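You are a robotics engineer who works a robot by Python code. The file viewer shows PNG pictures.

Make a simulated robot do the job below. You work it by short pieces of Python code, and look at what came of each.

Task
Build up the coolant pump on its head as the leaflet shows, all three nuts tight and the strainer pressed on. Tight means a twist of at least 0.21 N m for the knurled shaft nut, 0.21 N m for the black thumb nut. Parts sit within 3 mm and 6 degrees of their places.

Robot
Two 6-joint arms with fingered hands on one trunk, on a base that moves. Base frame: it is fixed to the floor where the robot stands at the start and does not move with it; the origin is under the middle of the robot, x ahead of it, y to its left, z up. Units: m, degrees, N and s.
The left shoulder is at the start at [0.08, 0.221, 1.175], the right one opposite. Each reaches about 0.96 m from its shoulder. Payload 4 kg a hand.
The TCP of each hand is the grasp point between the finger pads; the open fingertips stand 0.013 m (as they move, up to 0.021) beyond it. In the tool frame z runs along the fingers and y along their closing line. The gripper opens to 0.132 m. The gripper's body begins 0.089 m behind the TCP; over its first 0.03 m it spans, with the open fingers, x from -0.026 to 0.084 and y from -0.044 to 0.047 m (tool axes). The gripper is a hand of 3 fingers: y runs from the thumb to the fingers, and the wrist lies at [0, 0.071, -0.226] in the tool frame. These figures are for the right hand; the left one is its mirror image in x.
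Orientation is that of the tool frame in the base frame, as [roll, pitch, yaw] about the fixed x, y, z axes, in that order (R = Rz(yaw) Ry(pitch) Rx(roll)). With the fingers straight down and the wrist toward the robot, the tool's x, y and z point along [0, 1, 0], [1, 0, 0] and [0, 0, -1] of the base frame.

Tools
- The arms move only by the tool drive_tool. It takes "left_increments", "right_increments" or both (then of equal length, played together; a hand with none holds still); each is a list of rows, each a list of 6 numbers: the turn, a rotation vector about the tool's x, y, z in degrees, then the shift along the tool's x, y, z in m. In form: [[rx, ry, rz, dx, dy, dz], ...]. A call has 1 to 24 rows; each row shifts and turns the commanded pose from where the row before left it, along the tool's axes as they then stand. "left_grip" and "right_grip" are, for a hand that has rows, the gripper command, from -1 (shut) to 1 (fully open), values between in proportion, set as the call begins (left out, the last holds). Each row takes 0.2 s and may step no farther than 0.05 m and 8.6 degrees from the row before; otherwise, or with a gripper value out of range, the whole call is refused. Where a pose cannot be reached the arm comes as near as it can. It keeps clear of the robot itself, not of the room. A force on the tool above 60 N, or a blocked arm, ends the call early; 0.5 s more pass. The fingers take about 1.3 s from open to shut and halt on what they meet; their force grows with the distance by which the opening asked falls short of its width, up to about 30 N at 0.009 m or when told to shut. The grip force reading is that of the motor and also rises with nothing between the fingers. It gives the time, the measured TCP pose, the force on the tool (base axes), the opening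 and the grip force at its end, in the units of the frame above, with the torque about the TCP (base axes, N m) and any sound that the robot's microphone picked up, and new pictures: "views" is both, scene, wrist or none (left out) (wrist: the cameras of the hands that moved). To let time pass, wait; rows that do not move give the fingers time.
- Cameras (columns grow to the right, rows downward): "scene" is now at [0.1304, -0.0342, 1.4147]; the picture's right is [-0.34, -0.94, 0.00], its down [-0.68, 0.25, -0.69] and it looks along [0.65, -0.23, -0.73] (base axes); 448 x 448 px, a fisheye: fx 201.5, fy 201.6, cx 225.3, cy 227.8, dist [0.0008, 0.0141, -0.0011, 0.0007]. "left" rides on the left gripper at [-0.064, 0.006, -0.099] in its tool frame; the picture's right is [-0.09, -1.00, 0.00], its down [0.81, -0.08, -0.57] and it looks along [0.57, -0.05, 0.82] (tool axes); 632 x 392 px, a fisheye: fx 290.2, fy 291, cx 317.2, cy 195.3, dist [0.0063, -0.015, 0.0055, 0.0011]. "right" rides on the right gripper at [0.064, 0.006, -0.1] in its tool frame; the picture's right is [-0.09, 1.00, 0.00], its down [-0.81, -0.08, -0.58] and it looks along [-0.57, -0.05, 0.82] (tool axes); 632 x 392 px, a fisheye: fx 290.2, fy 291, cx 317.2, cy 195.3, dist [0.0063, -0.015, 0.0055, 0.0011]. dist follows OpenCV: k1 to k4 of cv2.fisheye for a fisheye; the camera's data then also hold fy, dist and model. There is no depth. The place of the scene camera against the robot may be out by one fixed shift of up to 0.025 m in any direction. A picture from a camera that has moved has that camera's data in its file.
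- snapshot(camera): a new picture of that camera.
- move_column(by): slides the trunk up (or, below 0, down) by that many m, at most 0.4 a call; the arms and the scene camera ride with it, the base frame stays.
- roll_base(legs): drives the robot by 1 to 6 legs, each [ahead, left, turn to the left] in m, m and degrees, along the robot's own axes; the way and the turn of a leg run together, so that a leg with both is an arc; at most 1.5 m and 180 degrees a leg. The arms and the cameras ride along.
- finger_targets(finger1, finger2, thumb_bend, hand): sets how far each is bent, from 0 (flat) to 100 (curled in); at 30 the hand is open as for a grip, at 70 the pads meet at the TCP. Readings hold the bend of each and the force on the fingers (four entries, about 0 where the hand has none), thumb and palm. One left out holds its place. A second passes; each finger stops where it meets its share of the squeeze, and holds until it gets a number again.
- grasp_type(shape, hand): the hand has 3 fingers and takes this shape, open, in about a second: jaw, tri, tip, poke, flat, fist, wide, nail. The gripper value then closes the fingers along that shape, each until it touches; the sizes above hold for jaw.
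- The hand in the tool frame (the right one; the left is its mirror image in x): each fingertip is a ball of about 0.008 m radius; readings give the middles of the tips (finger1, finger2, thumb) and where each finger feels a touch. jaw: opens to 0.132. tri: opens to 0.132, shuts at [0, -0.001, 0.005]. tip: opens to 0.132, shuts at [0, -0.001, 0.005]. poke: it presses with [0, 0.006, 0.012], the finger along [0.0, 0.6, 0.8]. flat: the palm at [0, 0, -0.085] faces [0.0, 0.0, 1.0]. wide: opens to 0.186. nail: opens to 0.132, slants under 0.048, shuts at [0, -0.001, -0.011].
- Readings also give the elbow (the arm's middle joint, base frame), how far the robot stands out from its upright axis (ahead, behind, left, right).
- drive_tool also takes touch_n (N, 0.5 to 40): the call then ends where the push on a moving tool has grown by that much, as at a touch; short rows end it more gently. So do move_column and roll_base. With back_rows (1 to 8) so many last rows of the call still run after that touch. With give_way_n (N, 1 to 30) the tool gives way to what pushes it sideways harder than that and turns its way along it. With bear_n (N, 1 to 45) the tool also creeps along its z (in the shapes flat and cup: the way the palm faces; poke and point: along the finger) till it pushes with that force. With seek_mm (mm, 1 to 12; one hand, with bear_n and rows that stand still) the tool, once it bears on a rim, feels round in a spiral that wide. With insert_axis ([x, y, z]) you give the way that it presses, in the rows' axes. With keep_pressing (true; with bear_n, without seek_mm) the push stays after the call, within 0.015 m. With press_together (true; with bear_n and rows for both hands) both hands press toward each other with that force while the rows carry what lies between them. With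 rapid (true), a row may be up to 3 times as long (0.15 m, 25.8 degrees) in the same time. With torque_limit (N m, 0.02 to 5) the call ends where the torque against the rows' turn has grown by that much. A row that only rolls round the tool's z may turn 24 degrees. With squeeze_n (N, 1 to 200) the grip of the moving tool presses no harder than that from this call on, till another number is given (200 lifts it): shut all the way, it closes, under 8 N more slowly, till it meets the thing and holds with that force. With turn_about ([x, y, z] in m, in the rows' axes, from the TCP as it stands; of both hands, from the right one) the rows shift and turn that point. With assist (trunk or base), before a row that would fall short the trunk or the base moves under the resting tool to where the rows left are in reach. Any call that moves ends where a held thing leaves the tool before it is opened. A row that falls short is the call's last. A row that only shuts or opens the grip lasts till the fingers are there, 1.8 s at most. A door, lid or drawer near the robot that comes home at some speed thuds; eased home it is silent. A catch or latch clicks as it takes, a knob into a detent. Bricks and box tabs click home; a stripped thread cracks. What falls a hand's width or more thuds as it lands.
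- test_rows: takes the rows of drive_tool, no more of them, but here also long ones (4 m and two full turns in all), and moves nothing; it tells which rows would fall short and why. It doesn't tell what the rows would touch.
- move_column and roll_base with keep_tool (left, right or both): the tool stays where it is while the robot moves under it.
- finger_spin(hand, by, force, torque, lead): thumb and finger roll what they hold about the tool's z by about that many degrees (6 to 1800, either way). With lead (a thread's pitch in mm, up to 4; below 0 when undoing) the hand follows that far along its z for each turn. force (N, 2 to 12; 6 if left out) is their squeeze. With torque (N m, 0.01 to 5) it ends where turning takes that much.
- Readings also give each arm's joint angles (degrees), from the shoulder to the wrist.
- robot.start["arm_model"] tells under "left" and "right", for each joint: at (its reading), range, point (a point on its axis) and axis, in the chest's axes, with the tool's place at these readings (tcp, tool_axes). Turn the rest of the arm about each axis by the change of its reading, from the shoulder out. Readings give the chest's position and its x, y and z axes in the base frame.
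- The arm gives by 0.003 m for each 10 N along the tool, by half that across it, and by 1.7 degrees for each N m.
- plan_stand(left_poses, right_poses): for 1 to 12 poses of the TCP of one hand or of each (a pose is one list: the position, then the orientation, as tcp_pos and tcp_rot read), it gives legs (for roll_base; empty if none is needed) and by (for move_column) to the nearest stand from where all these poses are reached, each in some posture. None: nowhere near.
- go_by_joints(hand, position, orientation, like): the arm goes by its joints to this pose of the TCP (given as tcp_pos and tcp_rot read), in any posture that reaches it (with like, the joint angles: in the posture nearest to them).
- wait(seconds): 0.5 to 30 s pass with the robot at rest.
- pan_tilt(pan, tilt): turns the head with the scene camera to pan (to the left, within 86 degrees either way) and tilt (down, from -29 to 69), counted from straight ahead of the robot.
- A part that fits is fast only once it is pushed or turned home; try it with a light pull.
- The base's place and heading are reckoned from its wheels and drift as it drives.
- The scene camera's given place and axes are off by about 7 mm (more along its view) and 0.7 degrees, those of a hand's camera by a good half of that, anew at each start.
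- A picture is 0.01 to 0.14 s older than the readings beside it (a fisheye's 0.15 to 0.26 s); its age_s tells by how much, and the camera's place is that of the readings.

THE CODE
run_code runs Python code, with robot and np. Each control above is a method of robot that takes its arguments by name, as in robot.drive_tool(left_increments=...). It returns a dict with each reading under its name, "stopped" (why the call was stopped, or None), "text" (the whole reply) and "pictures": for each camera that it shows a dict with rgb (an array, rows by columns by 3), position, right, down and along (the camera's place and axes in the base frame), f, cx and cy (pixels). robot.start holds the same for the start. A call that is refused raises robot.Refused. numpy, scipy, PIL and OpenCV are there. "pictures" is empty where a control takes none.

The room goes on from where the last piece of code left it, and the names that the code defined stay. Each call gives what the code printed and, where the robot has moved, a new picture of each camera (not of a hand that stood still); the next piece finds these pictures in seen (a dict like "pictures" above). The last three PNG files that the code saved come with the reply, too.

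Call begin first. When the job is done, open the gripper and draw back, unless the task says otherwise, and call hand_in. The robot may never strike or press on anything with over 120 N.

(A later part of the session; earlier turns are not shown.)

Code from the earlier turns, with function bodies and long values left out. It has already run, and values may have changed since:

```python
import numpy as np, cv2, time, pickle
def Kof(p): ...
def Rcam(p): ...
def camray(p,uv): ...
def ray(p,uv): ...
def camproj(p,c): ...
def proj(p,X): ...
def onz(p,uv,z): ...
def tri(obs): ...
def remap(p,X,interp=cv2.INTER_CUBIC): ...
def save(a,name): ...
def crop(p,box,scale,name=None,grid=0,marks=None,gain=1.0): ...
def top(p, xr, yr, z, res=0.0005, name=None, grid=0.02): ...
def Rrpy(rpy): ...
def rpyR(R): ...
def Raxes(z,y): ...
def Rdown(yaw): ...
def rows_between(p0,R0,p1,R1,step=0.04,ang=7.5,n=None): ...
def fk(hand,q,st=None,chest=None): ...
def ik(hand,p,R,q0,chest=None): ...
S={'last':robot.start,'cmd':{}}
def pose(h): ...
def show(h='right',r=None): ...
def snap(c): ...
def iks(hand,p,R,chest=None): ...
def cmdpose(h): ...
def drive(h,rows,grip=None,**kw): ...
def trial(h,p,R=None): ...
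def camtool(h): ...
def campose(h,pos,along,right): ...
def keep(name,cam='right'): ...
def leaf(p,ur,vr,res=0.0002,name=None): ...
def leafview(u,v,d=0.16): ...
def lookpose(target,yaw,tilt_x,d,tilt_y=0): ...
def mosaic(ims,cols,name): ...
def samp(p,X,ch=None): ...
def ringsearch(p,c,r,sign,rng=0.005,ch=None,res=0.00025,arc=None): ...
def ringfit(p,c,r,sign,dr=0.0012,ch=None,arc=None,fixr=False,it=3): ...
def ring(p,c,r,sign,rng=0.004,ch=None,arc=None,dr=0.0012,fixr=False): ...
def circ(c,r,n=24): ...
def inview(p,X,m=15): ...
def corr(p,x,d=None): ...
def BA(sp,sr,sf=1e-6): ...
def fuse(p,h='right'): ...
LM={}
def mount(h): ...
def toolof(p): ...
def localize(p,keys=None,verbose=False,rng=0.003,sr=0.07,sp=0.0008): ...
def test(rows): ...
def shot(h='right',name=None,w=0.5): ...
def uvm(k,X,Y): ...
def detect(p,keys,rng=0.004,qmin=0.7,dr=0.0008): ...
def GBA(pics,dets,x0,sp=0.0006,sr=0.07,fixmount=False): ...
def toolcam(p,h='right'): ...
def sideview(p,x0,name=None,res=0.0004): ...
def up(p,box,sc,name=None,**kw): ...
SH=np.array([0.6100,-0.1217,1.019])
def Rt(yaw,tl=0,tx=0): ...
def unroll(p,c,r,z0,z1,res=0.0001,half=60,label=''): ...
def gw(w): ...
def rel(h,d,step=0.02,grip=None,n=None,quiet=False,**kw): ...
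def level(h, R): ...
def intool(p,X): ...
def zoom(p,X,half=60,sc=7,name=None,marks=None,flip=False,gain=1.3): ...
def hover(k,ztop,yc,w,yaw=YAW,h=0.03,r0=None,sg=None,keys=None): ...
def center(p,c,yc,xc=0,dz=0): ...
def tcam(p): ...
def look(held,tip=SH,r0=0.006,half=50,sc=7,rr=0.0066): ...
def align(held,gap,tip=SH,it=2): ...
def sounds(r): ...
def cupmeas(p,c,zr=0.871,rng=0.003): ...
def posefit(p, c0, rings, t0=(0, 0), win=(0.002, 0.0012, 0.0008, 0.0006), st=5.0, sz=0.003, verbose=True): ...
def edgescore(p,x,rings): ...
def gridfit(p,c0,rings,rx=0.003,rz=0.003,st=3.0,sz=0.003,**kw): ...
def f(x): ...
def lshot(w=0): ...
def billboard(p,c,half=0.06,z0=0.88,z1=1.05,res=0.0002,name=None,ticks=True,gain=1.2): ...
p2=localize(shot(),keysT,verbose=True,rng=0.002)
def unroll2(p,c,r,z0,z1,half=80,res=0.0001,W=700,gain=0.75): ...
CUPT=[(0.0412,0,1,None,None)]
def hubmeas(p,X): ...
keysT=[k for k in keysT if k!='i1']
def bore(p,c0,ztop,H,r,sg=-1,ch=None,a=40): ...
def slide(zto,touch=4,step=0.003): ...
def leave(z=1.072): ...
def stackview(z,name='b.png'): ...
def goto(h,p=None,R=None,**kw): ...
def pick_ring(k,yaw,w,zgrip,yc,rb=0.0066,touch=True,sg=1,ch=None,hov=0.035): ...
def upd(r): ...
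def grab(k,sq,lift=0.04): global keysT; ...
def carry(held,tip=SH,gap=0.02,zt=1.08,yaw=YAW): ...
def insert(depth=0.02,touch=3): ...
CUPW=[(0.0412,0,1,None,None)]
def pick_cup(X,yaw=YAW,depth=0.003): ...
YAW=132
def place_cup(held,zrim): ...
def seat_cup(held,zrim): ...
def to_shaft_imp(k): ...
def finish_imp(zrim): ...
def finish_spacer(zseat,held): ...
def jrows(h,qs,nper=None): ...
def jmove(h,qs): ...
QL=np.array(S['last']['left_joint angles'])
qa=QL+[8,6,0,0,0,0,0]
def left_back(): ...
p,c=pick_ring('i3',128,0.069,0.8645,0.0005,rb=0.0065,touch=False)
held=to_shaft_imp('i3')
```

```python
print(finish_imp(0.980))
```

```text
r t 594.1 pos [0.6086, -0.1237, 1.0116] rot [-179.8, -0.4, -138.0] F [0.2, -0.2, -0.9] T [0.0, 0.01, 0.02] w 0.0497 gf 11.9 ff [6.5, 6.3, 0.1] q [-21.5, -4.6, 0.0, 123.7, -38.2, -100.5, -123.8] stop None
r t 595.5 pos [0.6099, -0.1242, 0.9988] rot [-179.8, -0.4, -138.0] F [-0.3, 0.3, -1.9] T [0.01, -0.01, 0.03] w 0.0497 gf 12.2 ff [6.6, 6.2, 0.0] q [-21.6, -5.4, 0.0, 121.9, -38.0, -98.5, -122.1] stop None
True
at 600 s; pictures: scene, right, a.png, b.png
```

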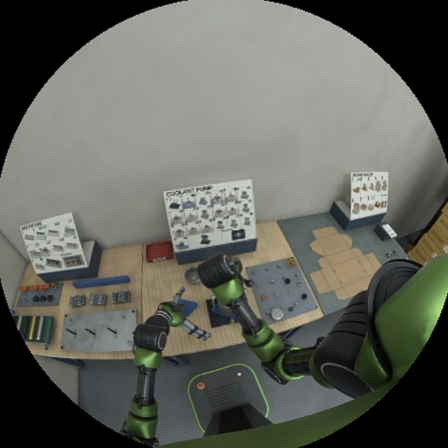

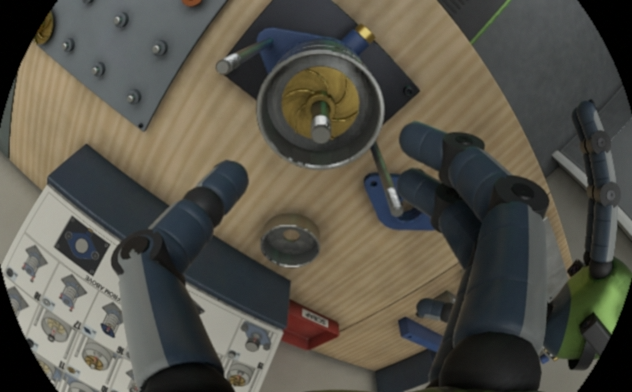

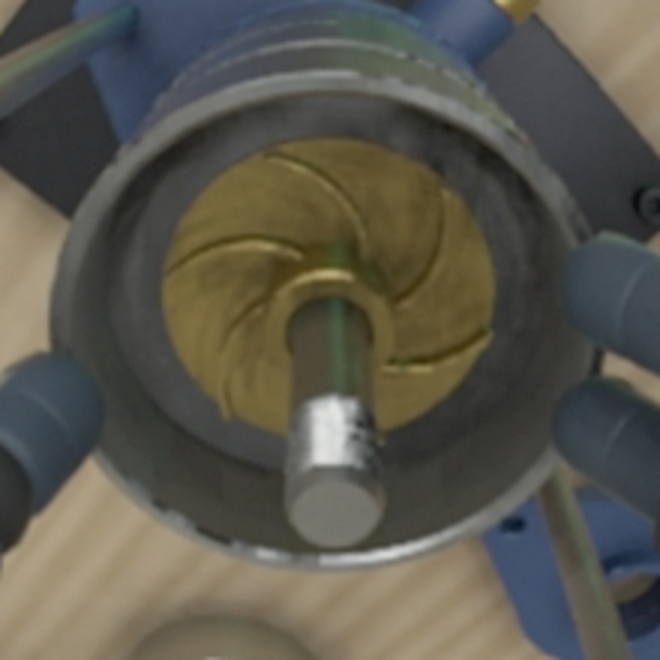

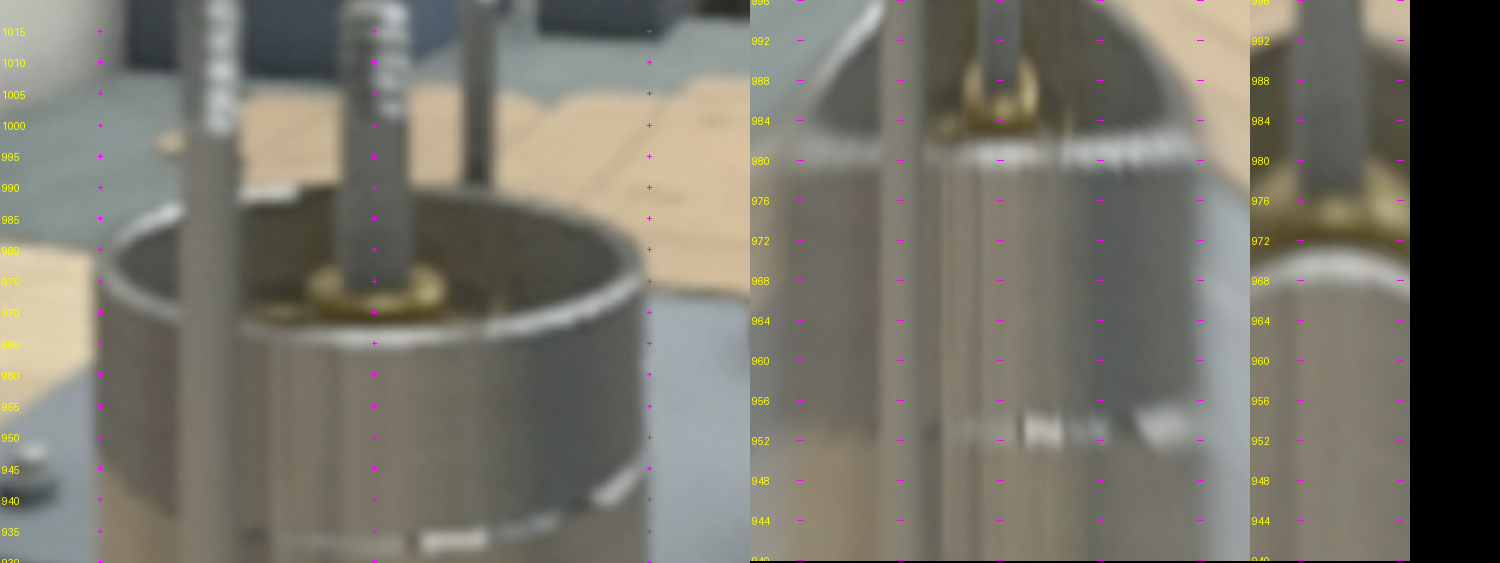

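```python
goto('right',[0.62,-0.27,1.075],Rt(YAW),step=0.03)
goto('right',[0.57,-0.25,1.0],Rt(138,-25),step=0.02,grip=1)
p2=localize(shot(),keysT,verbose=True,rng=0.002)
mosaic([billboard(p2,SH,z0=0.86,z1=1.01,res=0.00016),unroll2(p2,SH,0.044,0.89,0.99)],2,'b.png')
goto('right',[0.57,-0.33,1.0],Rt(125),step=0.02,grip=gw(0.027))
print(ik('right',np.array([0.5057,-0.3892,0.863]),Rt(128),S['last']['right_joint angles']),ik('right',np.array([0.5057,-0.3892,0.93]),Rt(128),S['last']['right_joint angles']))
```

```text
r t 601.5 pos [0.6208, -0.2697, 1.077] rot [179.9, 0.0, -137.9] F [-0.3, -0.7, 0.1] T [0.0, 0.0, 0.02] w 0.0654 gf 0.0 ff [0.0, 0.1, 0.0] q [5.5, -1.1, 0.0, 132.2, -26.1, -98.5, -148.8] stop None
Traceback (most recent call last):
  File "code93", line 2, in <module>
    goto('right',[0.57,-0.25,1.0],Rt(138,-25),step=0.02,grip=1)
    ~~~~^^^^^^^^^^^^^^^^^^^^^^^^^^^^^^^^^^^^^^^^^^^^^^^^^^^^^^^
  File "code72", line 10, in goto
    if 'every row is in reach' not in t['text']: raise RuntimeError(t['text'])
                                                 ^^^^^^^^^^^^^^^^^^^^^^^^^^^^^
RuntimeError: right hand would fall short: row 3 (row 3: the arm would meet the robot's body; short by 0.011 m and 3.0 degrees; the last pose is in reach with the trunk moved by -0.05 m; with assist the robot looks for a place from which the rows are in reach)
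right fingertips at the last pose, as now bent (base frame): [[0.534, -0.23, 0.989], [0.549, -0.213, 0.998], [0.602, -0.278, 0.995]]
at 602 s; pictures: scene, right
```

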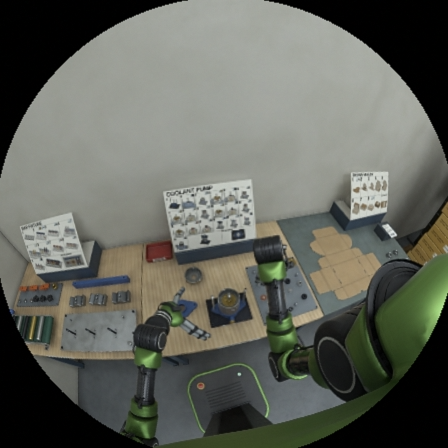

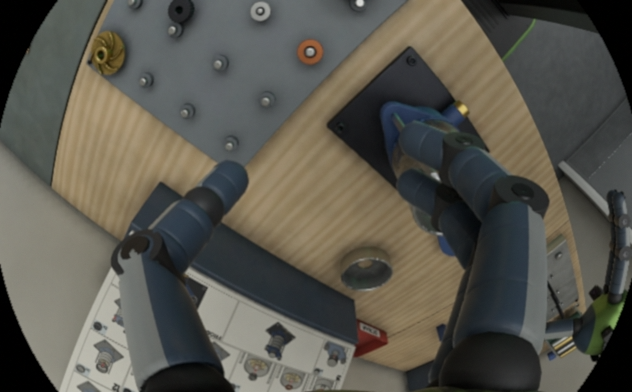

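```python
for P,R in [([0.59,-0.26,0.99],Rt(140,-15)),([0.59,-0.26,0.98],Rt(138,-8)),([0.60,-0.26,0.98],Rt(135,0))]:
    try:
        goto('right',P,R,step=0.02,grip=1); break
    except RuntimeError as e: print(str(e)[:150])
p2=localize(shot(),keysT,verbose=True,rng=0.002)
mosaic([billboard(p2,SH,z0=0.85,z1=1.03,res=0.0002),unroll2(p2,SH,0.044,0.89,0.99)],2,'b.png')
print(ik('right',np.array([0.5057,-0.3892,0.863]),Rt(128),S['last']['right_joint angles']),ik('right',np.array([0.5057,-0.3892,0.93]),Rt(128),S['last']['right_joint angles']))
```

```text
r t 603.2 pos [0.5916, -0.2613, 0.9898] rot [180.0, 15.0, -130.3] F [0.1, -0.7, -0.2] T [0.04, 0.02, -0.01] w 0.1311 gf 0.0 ff [0.1, 0.0, 0.0] q [16.4, -18.3, 0.0, 130.5, -4.9, -70.2, -150.5] stop None
loc 3 shift [-0.35 -0.02 -0.36] [ 0.01  0.01 -0.01] med 0.0733368762313944
(array([  35.165 ,  -20.1855,    0.    ,  111.6962,  -13.7379,  -53.6431, -158.4667]), np.float64(1.2764711753806981e-12)) (array([  35.1404,  -20.0314,    0.    ,  122.7582,  -12.2414,  -64.5799, -161.3741]), np.float64(6.367916429960702e-13))
at 604 s; pictures: scene, right, b.png
```

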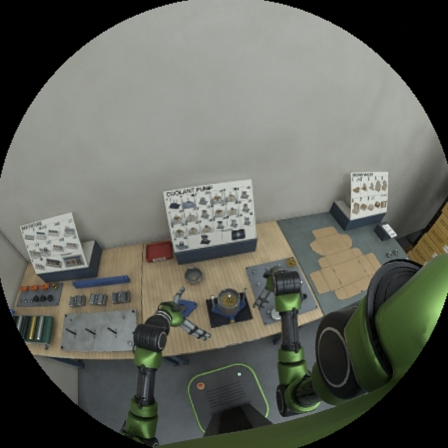

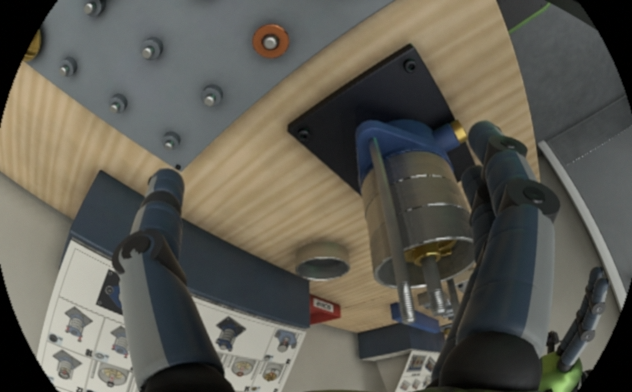

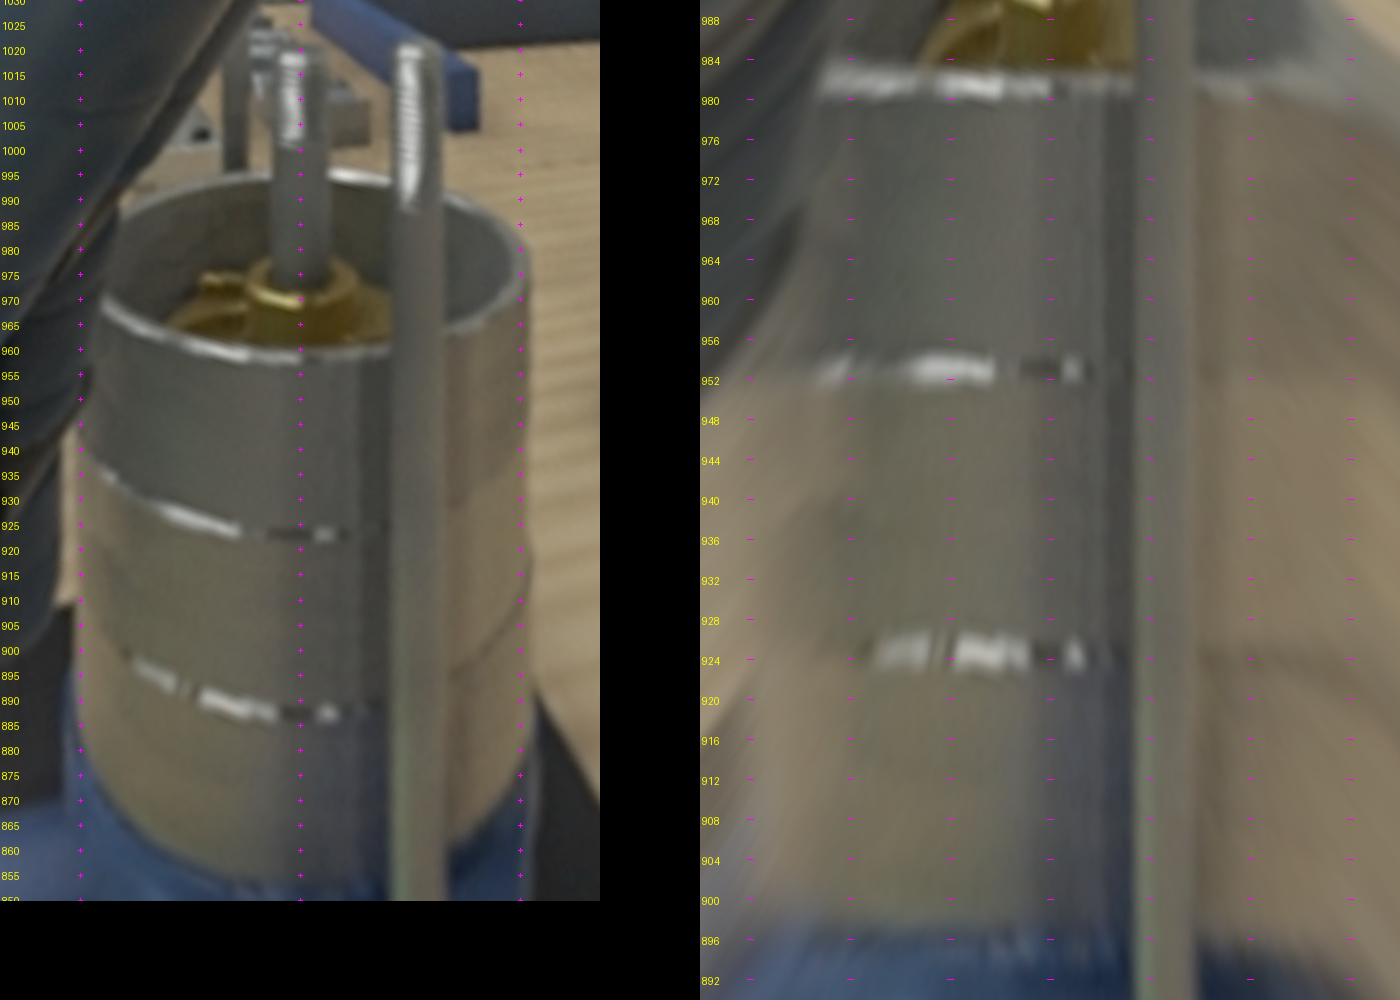

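```python
goto('right',[0.58,-0.35,0.97],Rt(130),step=0.02,grip=gw(0.026))
X=LM['s3'][0]
for yaw in (128,134):
    trial('right',X+[0,0,0.06],Rt(yaw)); trial('right',X+[0,0,0.004],Rt(yaw))
```

```text
r t 605.2 pos [0.5801, -0.3521, 0.9691] rot [179.8, 0.1, -140.2] F [1.0, 0.1, 0.0] T [0.0, 0.01, 0.0] w 0.0381 gf 0.0 ff [0.0, 0.1, 0.0] q [21.6, -11.7, 0.0, 122.8, -18.6, -75.7, -152.1] stop None
every row is in reach
right fingertips at the last pose, as now bent (base frame): [[0.48, -0.376, 0.914], [0.498, -0.36, 0.913], [0.522, -0.409, 0.914]]
every row is in reach
right fingertips at the last pose, as now bent (base frame): [[0.481, -0.377, 0.858], [0.499, -0.361, 0.857], [0.521, -0.409, 0.858]]
every row is in reach
right fingertips at the last pose, as now bent (base frame): [[0.48, -0.379, 0.914], [0.496, -0.361, 0.913], [0.523, -0.407, 0.914]]
every row is in reach
right fingertips at the last pose, as now bent (base frame): [[0.48, -0.379, 0.858], [0.496, -0.361, 0.857], [0.524, -0.407, 0.858]]
at 605 s; pictures: scene, right
```

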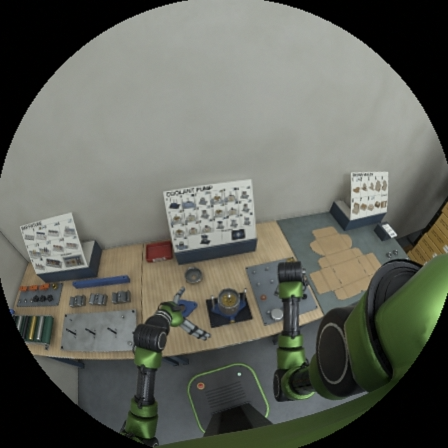

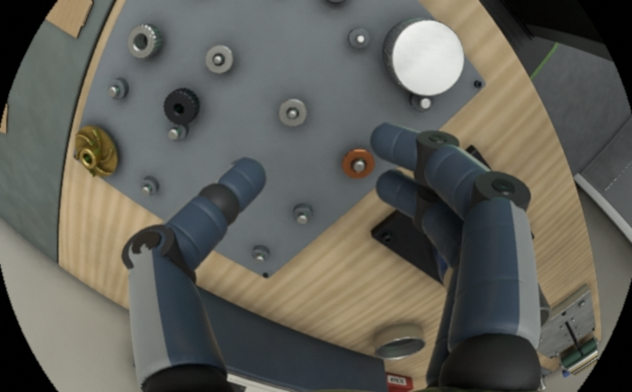

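```python
p,c=pick_ring('s3',133,0.026,0.8638,0.0018)
```

```text
ring [ 0.5053 -0.3891  0.8596] 0.00656 0.79 tool [ 0.89  1.31 36.86]
ring [ 0.5054 -0.3891  0.8596] 0.00659 0.67 tool [-0.51  1.6  20.28]
tool [-0.18  2.1  13.26]
r t 615.0 pos [0.5048, -0.3901, 0.8631] rot [179.6, 0.1, -136.9] F [-0.6, -1.0, 1.2] T [-0.01, 0.01, 0.06] w 0.0268 gf 0.0 ff [0.1, 0.1, 0.1] q [37.3, -20.5, 0.0, 112.1, -7.9, -52.7, -167.3] stop stopped in row 11 (right hand): the force on the tool changed by as much as was asked; the commanded pose now lies on the row's line, as far along as the tool got
at [ 0.5064 -0.3911  0.8641] tool [-0.55  2.15  4.56] None
at 617 s; pictures: scene, right, a.png
```

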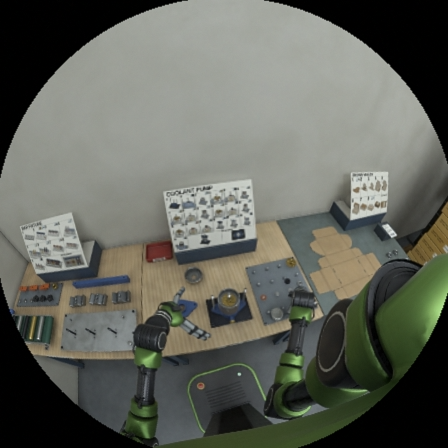

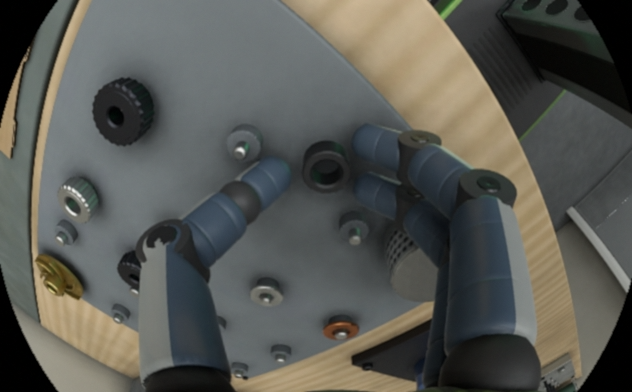

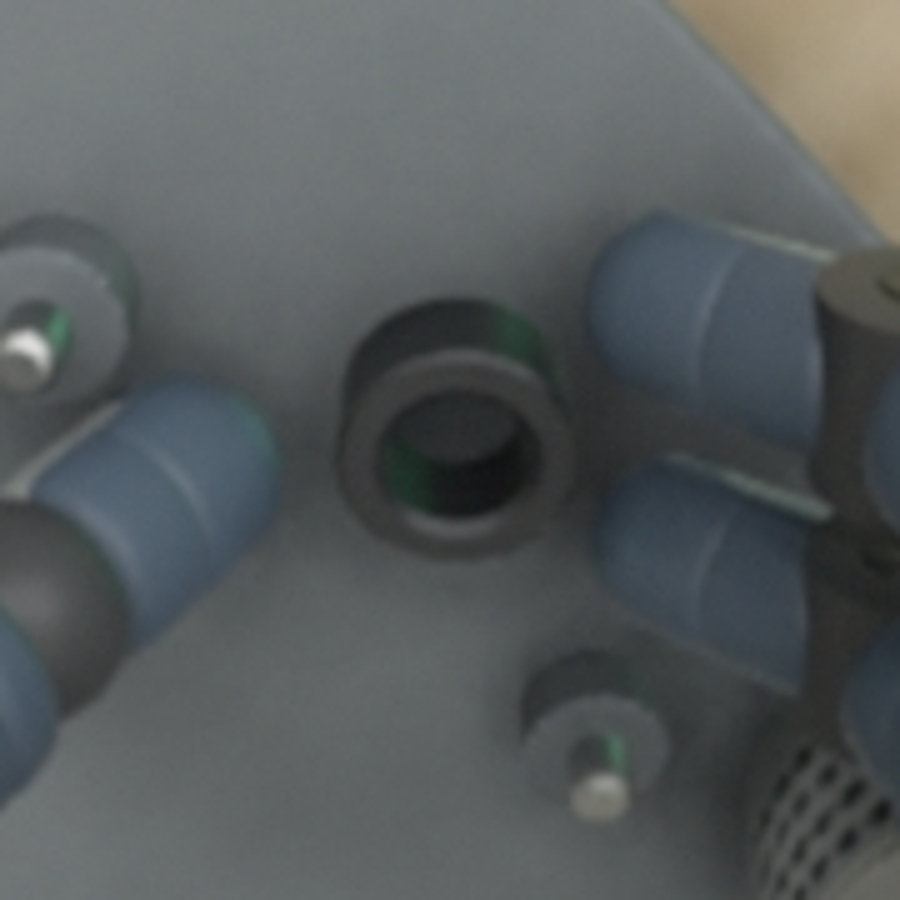

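```python
grab('s3',10)
ztop=0.0035; held=np.array([-0.0012,0.002,ztop+0.012])
p=shot(); c1,c2=bore(p,held,ztop,0.012,0.0065); held=np.r_[(c1[:2]+c2[:2])/2,ztop+0.012]
carry(held,yaw=YAW,zt=1.075)
p=shot(); c1,c2=bore(p,held,ztop,0.012,0.0065); h2=np.r_[(c1[:2]+c2[:2])/2,ztop+0.012]
if np.linalg.norm(h2-held)<0.0012: held=h2
align(held,0.003,it=2)
p,L,B=look(held)
```

```text
r t 617.8 pos [0.5071, -0.3905, 0.8623] rot [179.5, 0.1, -136.9] F [-0.4, 0.2, 0.3] T [0.04, -0.01, -0.01] w 0.014 gf 7.1 ff [4.5, 3.3, 0.0] q [37.1, -20.2, 0.0, 112.0, -8.0, -52.9, -167.1] stop None
[4.5, 3.3, 0.0, 0.0, 7.7, 0.1] [[0.0084, 0.0091, 0.0052], [-0.0085, 0.0087, 0.0039], [-0.0006, -0.0067, 0.0042]]
r t 620.8 pos [0.5069, -0.3895, 0.9025] rot [179.5, 0.1, -136.9] F [-0.1, -0.3, 0.4] T [-0.02, 0.0, 0.0] w 0.0131 gf 6.7 ff [3.8, 3.0, 0.0] q [36.9, -20.5, 0.0, 118.8, -7.6, -59.5, -168.0] stop None
bore [0.13 3.14 3.5 ] 1.0 [-1.39  2.3  15.5 ] 1.0
r t 629.6 pos [0.6123, -0.1219, 1.0543] rot [179.6, 0.2, -137.9] F [0.3, -0.4, 0.4] T [-0.01, 0.04, -0.05] w 0.0117 gf 9.9 ff [5.1, 3.8, 0.0] q [-21.0, -1.0, 0.0, 127.8, -38.3, -106.2, -128.6] stop None
bore [-0.04  2.99  3.5 ] 1.0 [-1.04  2.42 15.5 ] 1.0
err [ -0.32  -0.71 -16.03]
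err [-0.8  -0.4  -1.11]
loc 3 shift [-0.53 -0.26 -0.02] [-0.    0.01 -0.02] med 0.06337393812898284
bore-tip [-0.68 -0.36  2.57] rpy [ 179.65    0.09 -137.92]
at 634 s; pictures: scene, right, a.png
```

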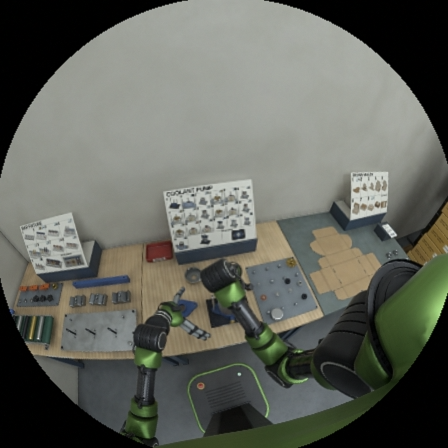

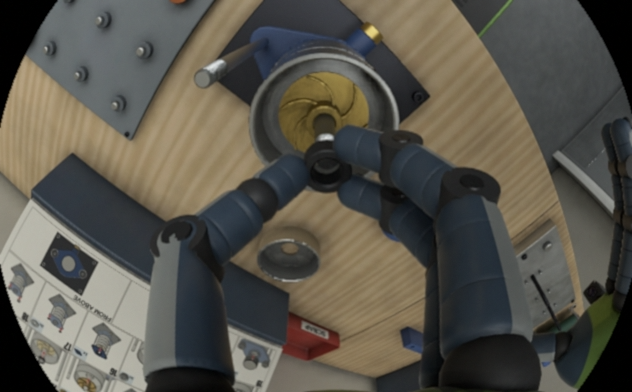

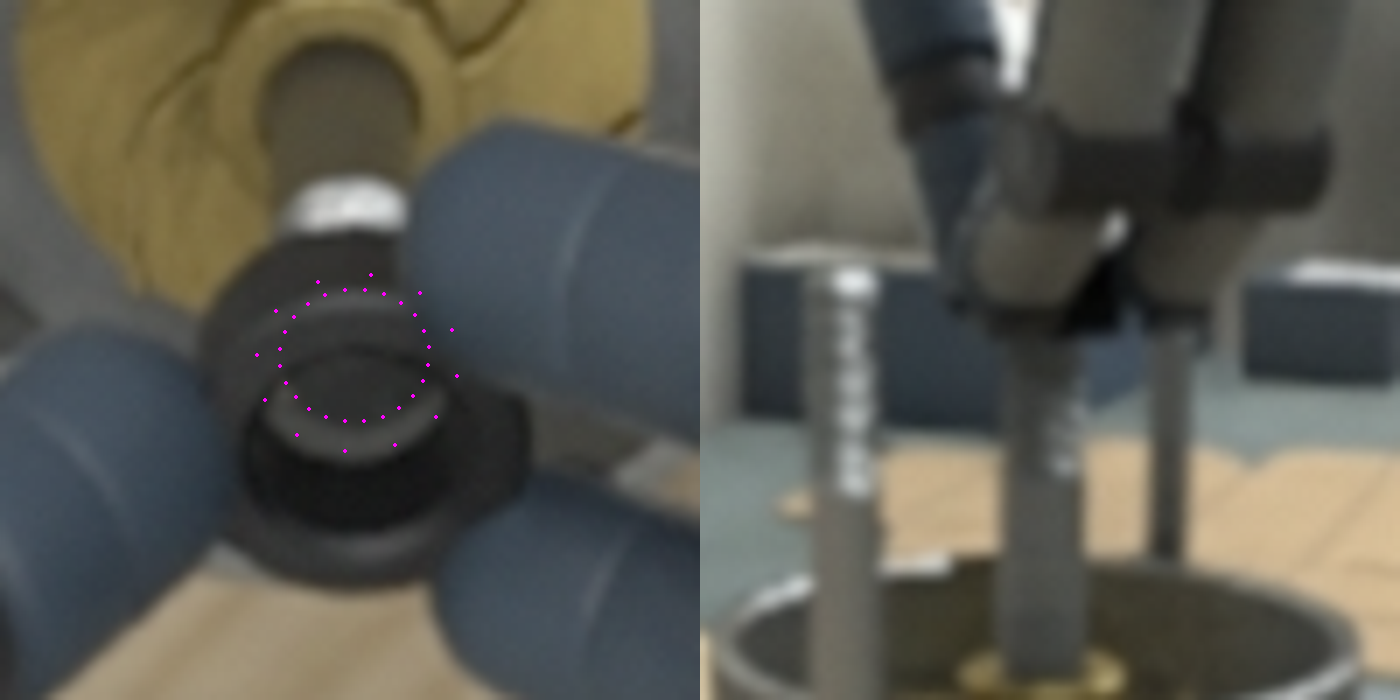

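```python
rel('right',[0.0004,0.0002,0],quiet=True)
print(finish_spacer(0.975,held))
```

```text
r t 638.0 pos [0.6111, -0.1236, 1.0184] rot [179.7, 0.1, -137.9] F [0.8, 0.7, -0.3] T [-0.02, -0.01, 0.01] w 0.012 gf 8.1 ff [4.7, 3.7, 0.0] q [-20.9, -3.9, 0.0, 124.2, -37.4, -101.1, -124.6] stop None
r t 640.5 pos [0.6104, -0.1238, 0.9999] rot [179.7, 0.2, -137.9] F [3.2, 2.2, 0.2] T [0.02, -0.01, -0.02] w 0.0133 gf 8.8 ff [3.9, 4.5, 0.0] q [-20.8, -5.3, 0.0, 122.1, -37.0, -98.2, -122.5] stop None
r t 643.5 pos [0.6119, -0.1247, 0.9907] rot [179.7, 0.1, -137.9] F [1.2, 2.0, 0.6] T [0.01, -0.04, -0.02] w 0.0129 gf 10.1 ff [5.3, 5.2, 0.1] q [-20.8, -5.7, 0.0, 121.0, -36.8, -97.0, -121.6] stop stopped in row 13 (right hand): the force on the tool changed by as much as was asked; the commanded pose now lies on the row's line, as far along as the tool got
bottom at [ 0.6104 -0.1215  0.9748] [2.37, 1.39, 0.92]
True
at 648 s; pictures: scene, right, a.png, b.png
```

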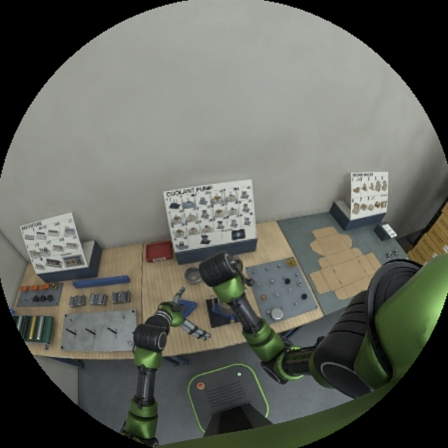

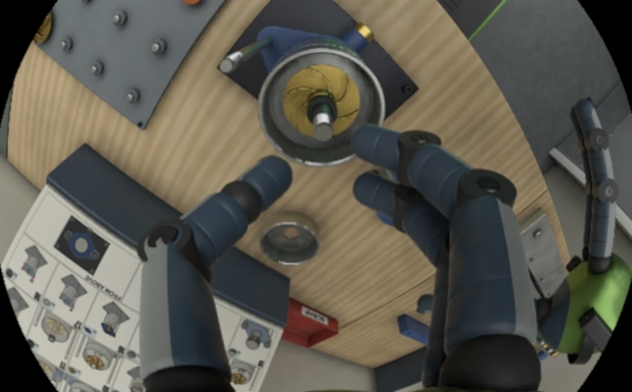

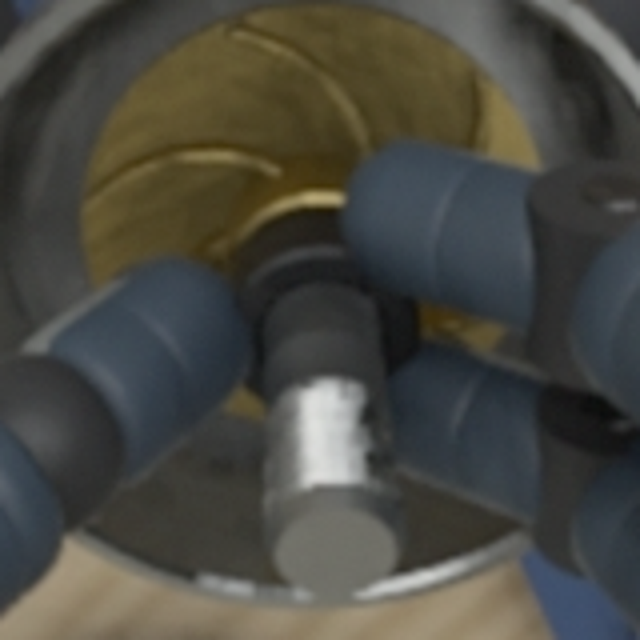

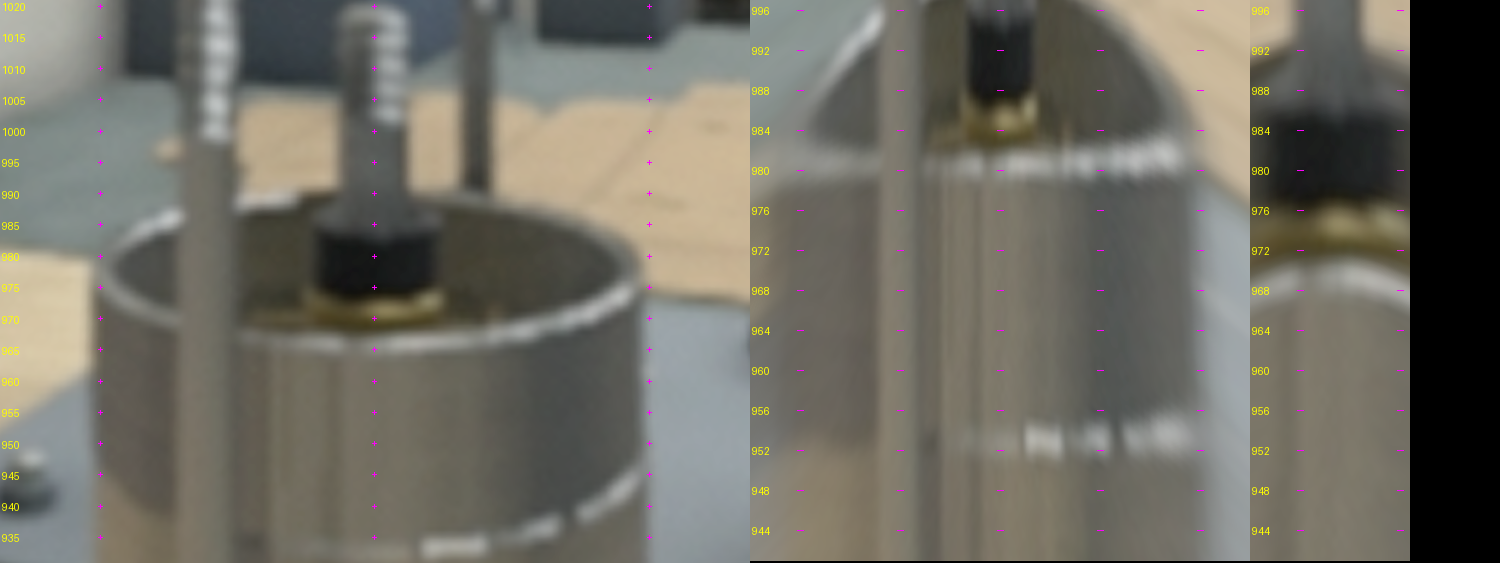

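```python
jmove('left',[qa,QL+[65,10,0,0,0,0,0]])
goto('right',[0.68,0.0,1.07],Rt(145),step=0.03,grip=1)
CVV=[]
for P,R in [([0.68,0.09,0.94],Rt(160,15)),([0.655,0.085,0.92],Rt(170,-15))]:
    if not CVV: goto('right',[0.68,0.09,1.05],R,step=0.03)
    goto('right',P,R,step=0.025); CVV.append(shot())
mosaic([top(q,(0.61,0.74),(-0.01,0.17),0.851,0.00025,grid=0.01) for q in CVV],2,'b.png')
mosaic([zoom(q,[0.676,0.082,0.85],150,2.4) for q in CVV],2,'c.png')
goto('right',[0.76,0.06,0.96],Rt(150),step=0.03,grip=gw(0.112))
xt=pick_cup([0.828,-0.012],yaw=145)
```

```text
l t 652.5 pos [0.6635, 0.4859, 1.0952] rot [-161.9, -48.0, -28.0] F [0.3, -0.2, 1.1] T [-0.02, -0.03, 0.02] w 0.1835 gf 0.1 ff [0.0, 0.0, 0.0] q [39.7, -12.3, 0.0, 128.6, 3.7, -47.0, -131.0] stop None
r t 654.0 pos [0.6809, 0.0, 1.0707] rot [-179.9, -0.1, -125.4] F [-0.2, -0.6, 0.5] T [-0.01, -0.02, 0.01] w 0.1312 gf 0.1 ff [0.0, 0.0, 0.1] q [-32.2, 14.3, 0.0, 111.4, -38.0, -104.5, -129.1] stop None
r t 655.6 pos [0.6796, 0.0914, 1.051] rot [179.9, -15.1, -109.5] F [-0.1, -1.0, -0.1] T [0.02, -0.01, 0.0] w 0.1312 gf 0.1 ff [0.0, 0.1, 0.0] q [-43.7, 25.0, 0.0, 90.2, -43.0, -102.9, -136.4] stop None
r t 657.1 pos [0.6803, 0.0909, 0.9405] rot [179.7, -15.1, -110.2] F [0.6, 0.0, 0.4] T [0.01, 0.01, 0.01] w 0.1312 gf 0.1 ff [0.0, 0.0, 0.0] q [-43.5, 21.8, 0.0, 76.4, -41.5, -90.4, -124.6] stop None
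r t 659.1 pos [0.6555, 0.0838, 0.9203] rot [-179.9, 15.0, -99.9] F [-0.4, -0.2, -0.3] T [0.01, 0.0, 0.01] w 0.1312 gf 0.1 ff [0.0, 0.0, 0.0] q [-35.7, 1.3, 0.0, 100.1, -21.3, -64.2, -125.7] stop None
r t 661.0 pos [0.7604, 0.0612, 0.9608] rot [179.8, 0.3, -120.1] F [-0.4, 0.0, -0.3] T [0.03, 0.0, -0.01] w 0.1114 gf 0.0 ff [0.0, 0.0, 0.0] q [-32.7, 22.7, 0.0, 79.9, -35.0, -83.2, -118.6] stop None
fit [828.79 -13.04 870.91] tilt [-0.78  1.4 ] n [78] med px 0.19
fit [828.18 -13.69 869.82] tilt [-0.36 -0.28] n [73] med px 0.16
  tool [ 0.29  0.45 26.19]
fit [829.01 -14.01 869.69] tilt [-0.07 -0.26] n [71] med px 0.19
  tool [-0.73  0.23 11.12]
fit [-1.24 -0.06 -1.1 ] tilt [ 0.79 -0.53] n [72] med px 0.11
r t 667.9 pos [0.8285, -0.0135, 0.8681] rot [179.9, -0.2, -125.0] F [0.1, -0.2, -0.4] T [-0.03, -0.02, 0.01] w 0.1124 gf 0.1 ff [0.0, 0.0, 0.1] q [-22.7, 29.6, 0.0, 53.4, -37.2, -64.5, -111.2] stop None
at 668 s; pictures: scene, right, left, b.png, c.png, a.png
```

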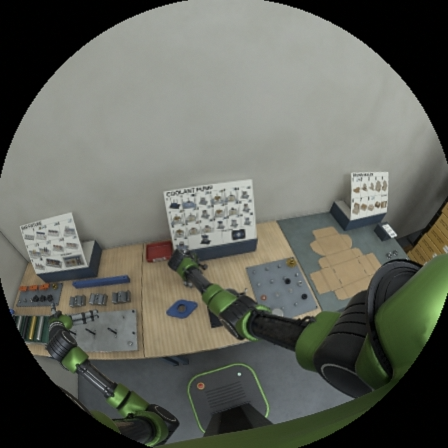

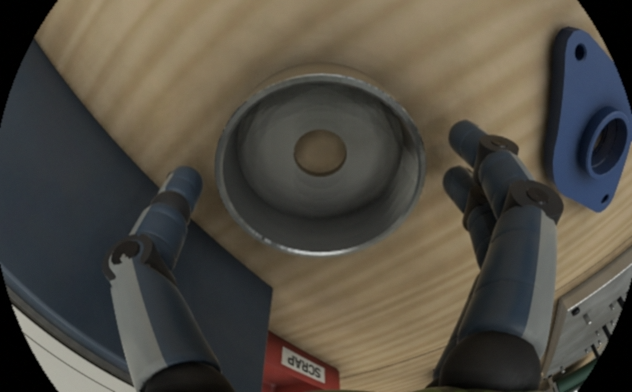

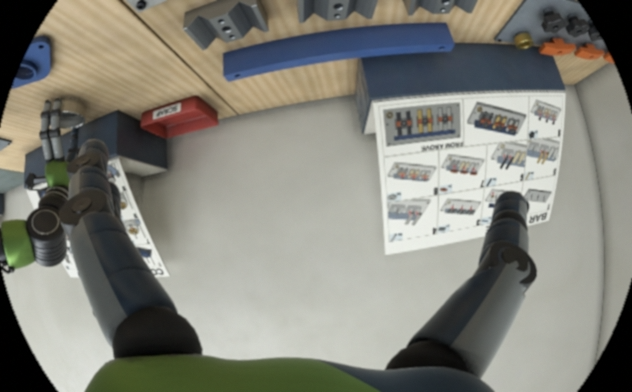

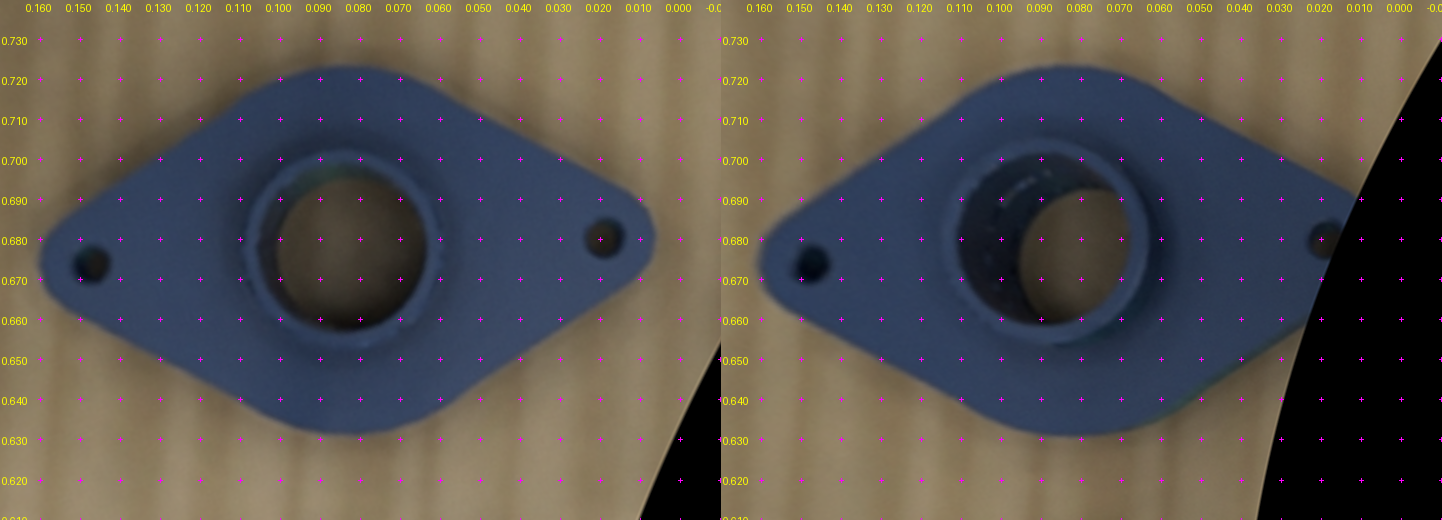

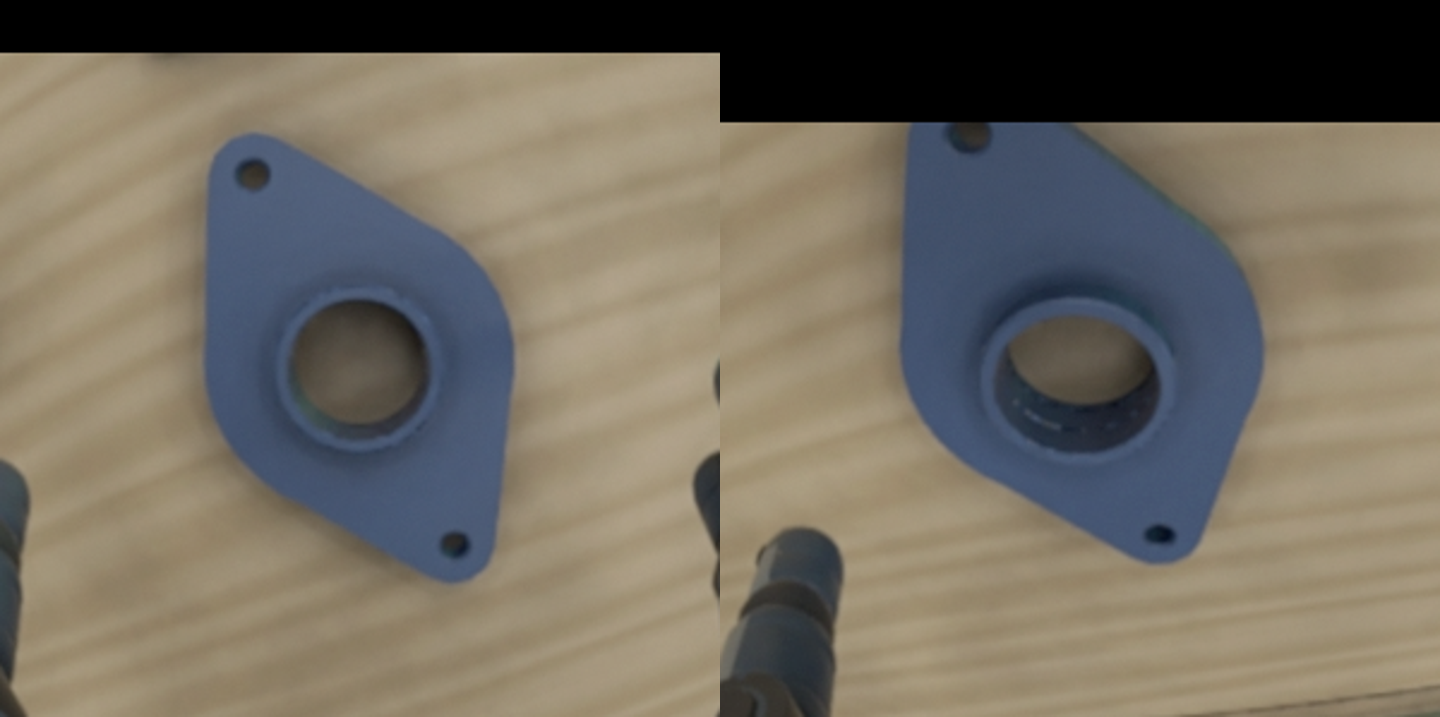

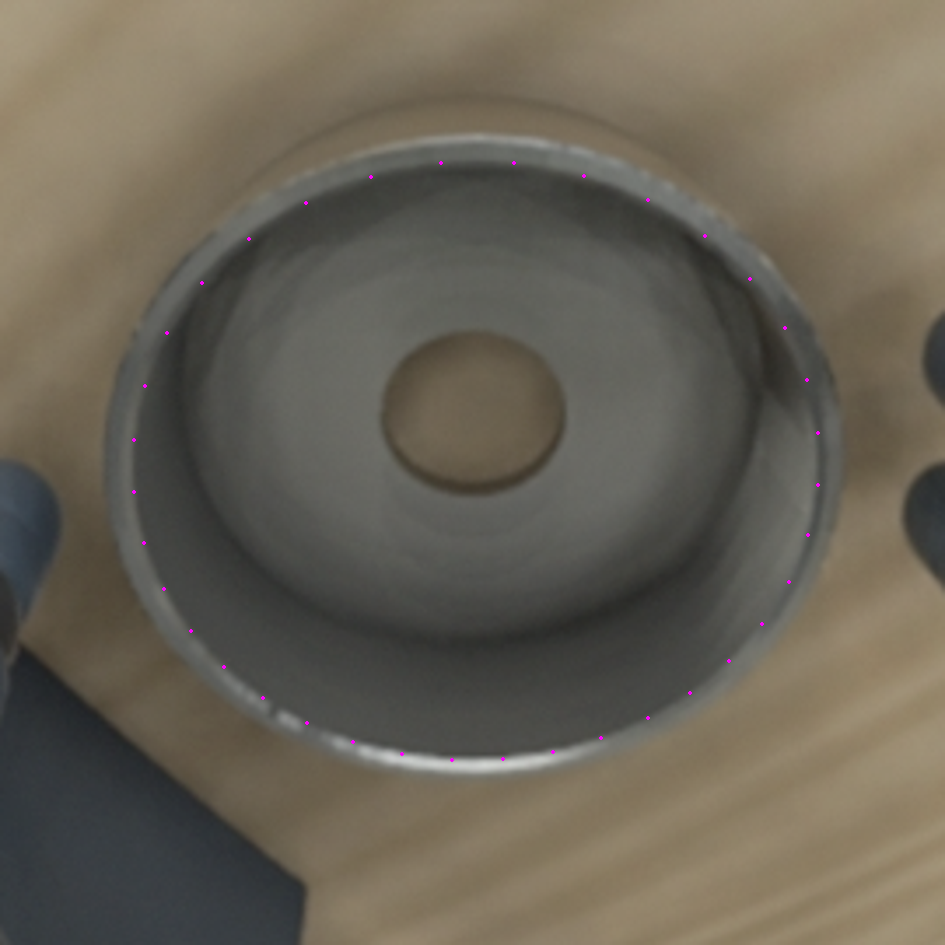

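```python
grab('cupB',20,0.05)
p=shot(); x,M=gridfit(tcam(p),xt[:3],CUPT); held=x[:3].copy()
goto('right',[0.78,-0.03,0.99],Rt(140),step=0.02)
goto('right',[0.74,-0.07,1.082],Rt(YAW),step=0.02)
goto('right',[0.66,-0.122,1.082],Rt(YAW),step=0.02)
left_back()
held=place_cup(held,1.0085)
```

```text
r t 670.6 pos [0.8285, -0.0137, 0.8678] rot [179.8, -0.3, -124.9] F [-0.6, -0.6, 0.4] T [0.03, 0.03, 0.03] w 0.0793 gf 19.8 ff [9.8, 10.5, 0.0] q [-22.7, 29.6, 0.0, 53.3, -37.1, -64.5, -111.2] stop None
[9.8, 10.5, 0.0, 0.0, 20.3, 0.0] [[0.0096, 0.0413, 0.0052], [-0.01, 0.0413, 0.0046], [-0.0005, -0.0438, 0.0044]]
r t 674.0 pos [0.8273, -0.0138, 0.9174] rot [179.9, -0.3, -124.9] F [0.2, -0.1, -3.0] T [-0.01, -0.02, 0.01] w 0.0793 gf 19.7 ff [9.8, 10.5, 0.0] q [-22.7, 28.0, 0.0, 64.3, -35.0, -72.1, -117.1] stop None
fit [-2.35 -0.18 -0.94] tilt [0.37 0.13] n [81] med px 0.1
r t 676.1 pos [0.7815, -0.0297, 0.9898] rot [-179.9, 0.0, -130.2] F [0.0, 0.6, -2.9] T [0.0, -0.02, -0.02] w 0.0793 gf 19.9 ff [9.6, 10.7, 0.1] q [-23.6, 21.3, 0.0, 86.7, -35.5, -88.2, -121.0] stop None
r t 677.8 pos [0.7383, -0.0688, 1.0825] rot [179.9, 0.1, -137.9] F [0.1, -0.3, -4.2] T [-0.02, -0.03, 0.0] w 0.0792 gf 19.5 ff [9.7, 10.6, 0.0] q [-21.5, 19.7, 0.0, 105.7, -38.6, -105.2, -127.4] stop None
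r t 679.4 pos [0.6608, -0.1245, 1.0835] rot [179.9, 0.1, -138.0] F [0.2, -0.8, -3.3] T [0.0, 0.01, 0.02] w 0.0792 gf 20.6 ff [9.6, 10.7, 0.1] q [-18.2, 7.5, 0.0, 123.1, -38.2, -107.7, -132.9] stop None
l t 683.0 pos [0.6499, 0.0504, 1.0663] rot [-167.6, -46.3, -80.9] F [-0.9, -0.3, -0.1] T [-0.02, -0.02, 0.03] w 0.1835 gf 0.1 ff [0.1, 0.0, 0.1] q [-16.6, -16.2, 0.0, 129.1, 4.5, -47.8, -131.7] stop None
l t 686.1 pos [0.5752, 0.0154, 1.0232] rot [-175.1, -43.4, -83.6] F [-0.5, 0.6, 0.0] T [0.07, 0.0, 0.0] w 0.1835 gf 0.0 ff [0.1, 0.0, 0.1] q [-24.6, -22.2, 0.0, 128.9, 4.7, -47.7, -131.9] stop None
r t 690.4 pos [0.6098, -0.1216, 1.076] rot [179.9, -0.1, -138.0] F [-0.2, -0.1, -4.3] T [-0.01, 0.04, -0.03] w 0.0792 gf 20.0 ff [9.6, 10.7, 0.0] q [-21.5, 0.7, 0.0, 130.3, -39.8, -109.6, -131.2] stop None
fit [-1.93 -0.34 -0.81] tilt [-0.08 -0.6 ] n [85] med px 0.24
err [ -2.04  -0.33 -18.04]
err [ 0.62 -0.8  -1.11]
r t 696.4 pos [0.6087, -0.1216, 1.0175] rot [179.8, -0.1, -138.0] F [-0.3, -0.3, -3.4] T [-0.03, -0.03, 0.0] w 0.0792 gf 19.8 ff [9.5, 10.7, 0.0] q [-21.6, -4.4, 0.0, 124.5, -37.9, -101.3, -124.1] stop None
fit [-2.58 -0.18 -0.79] tilt [0.45 0.22] n [64] med px 0.1
e [-0.18 -0.92  1.36]
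fit [-2.55 -0.19 -0.8 ] tilt [0.45 0.21] n [63] med px 0.11
e [0.7  0.11 2.18]
final [-0.39 -0.54 -4.46] [ 179.7762   -0.0932 -138.0259]
at 699 s; pictures: scene, right, left, a.png
```

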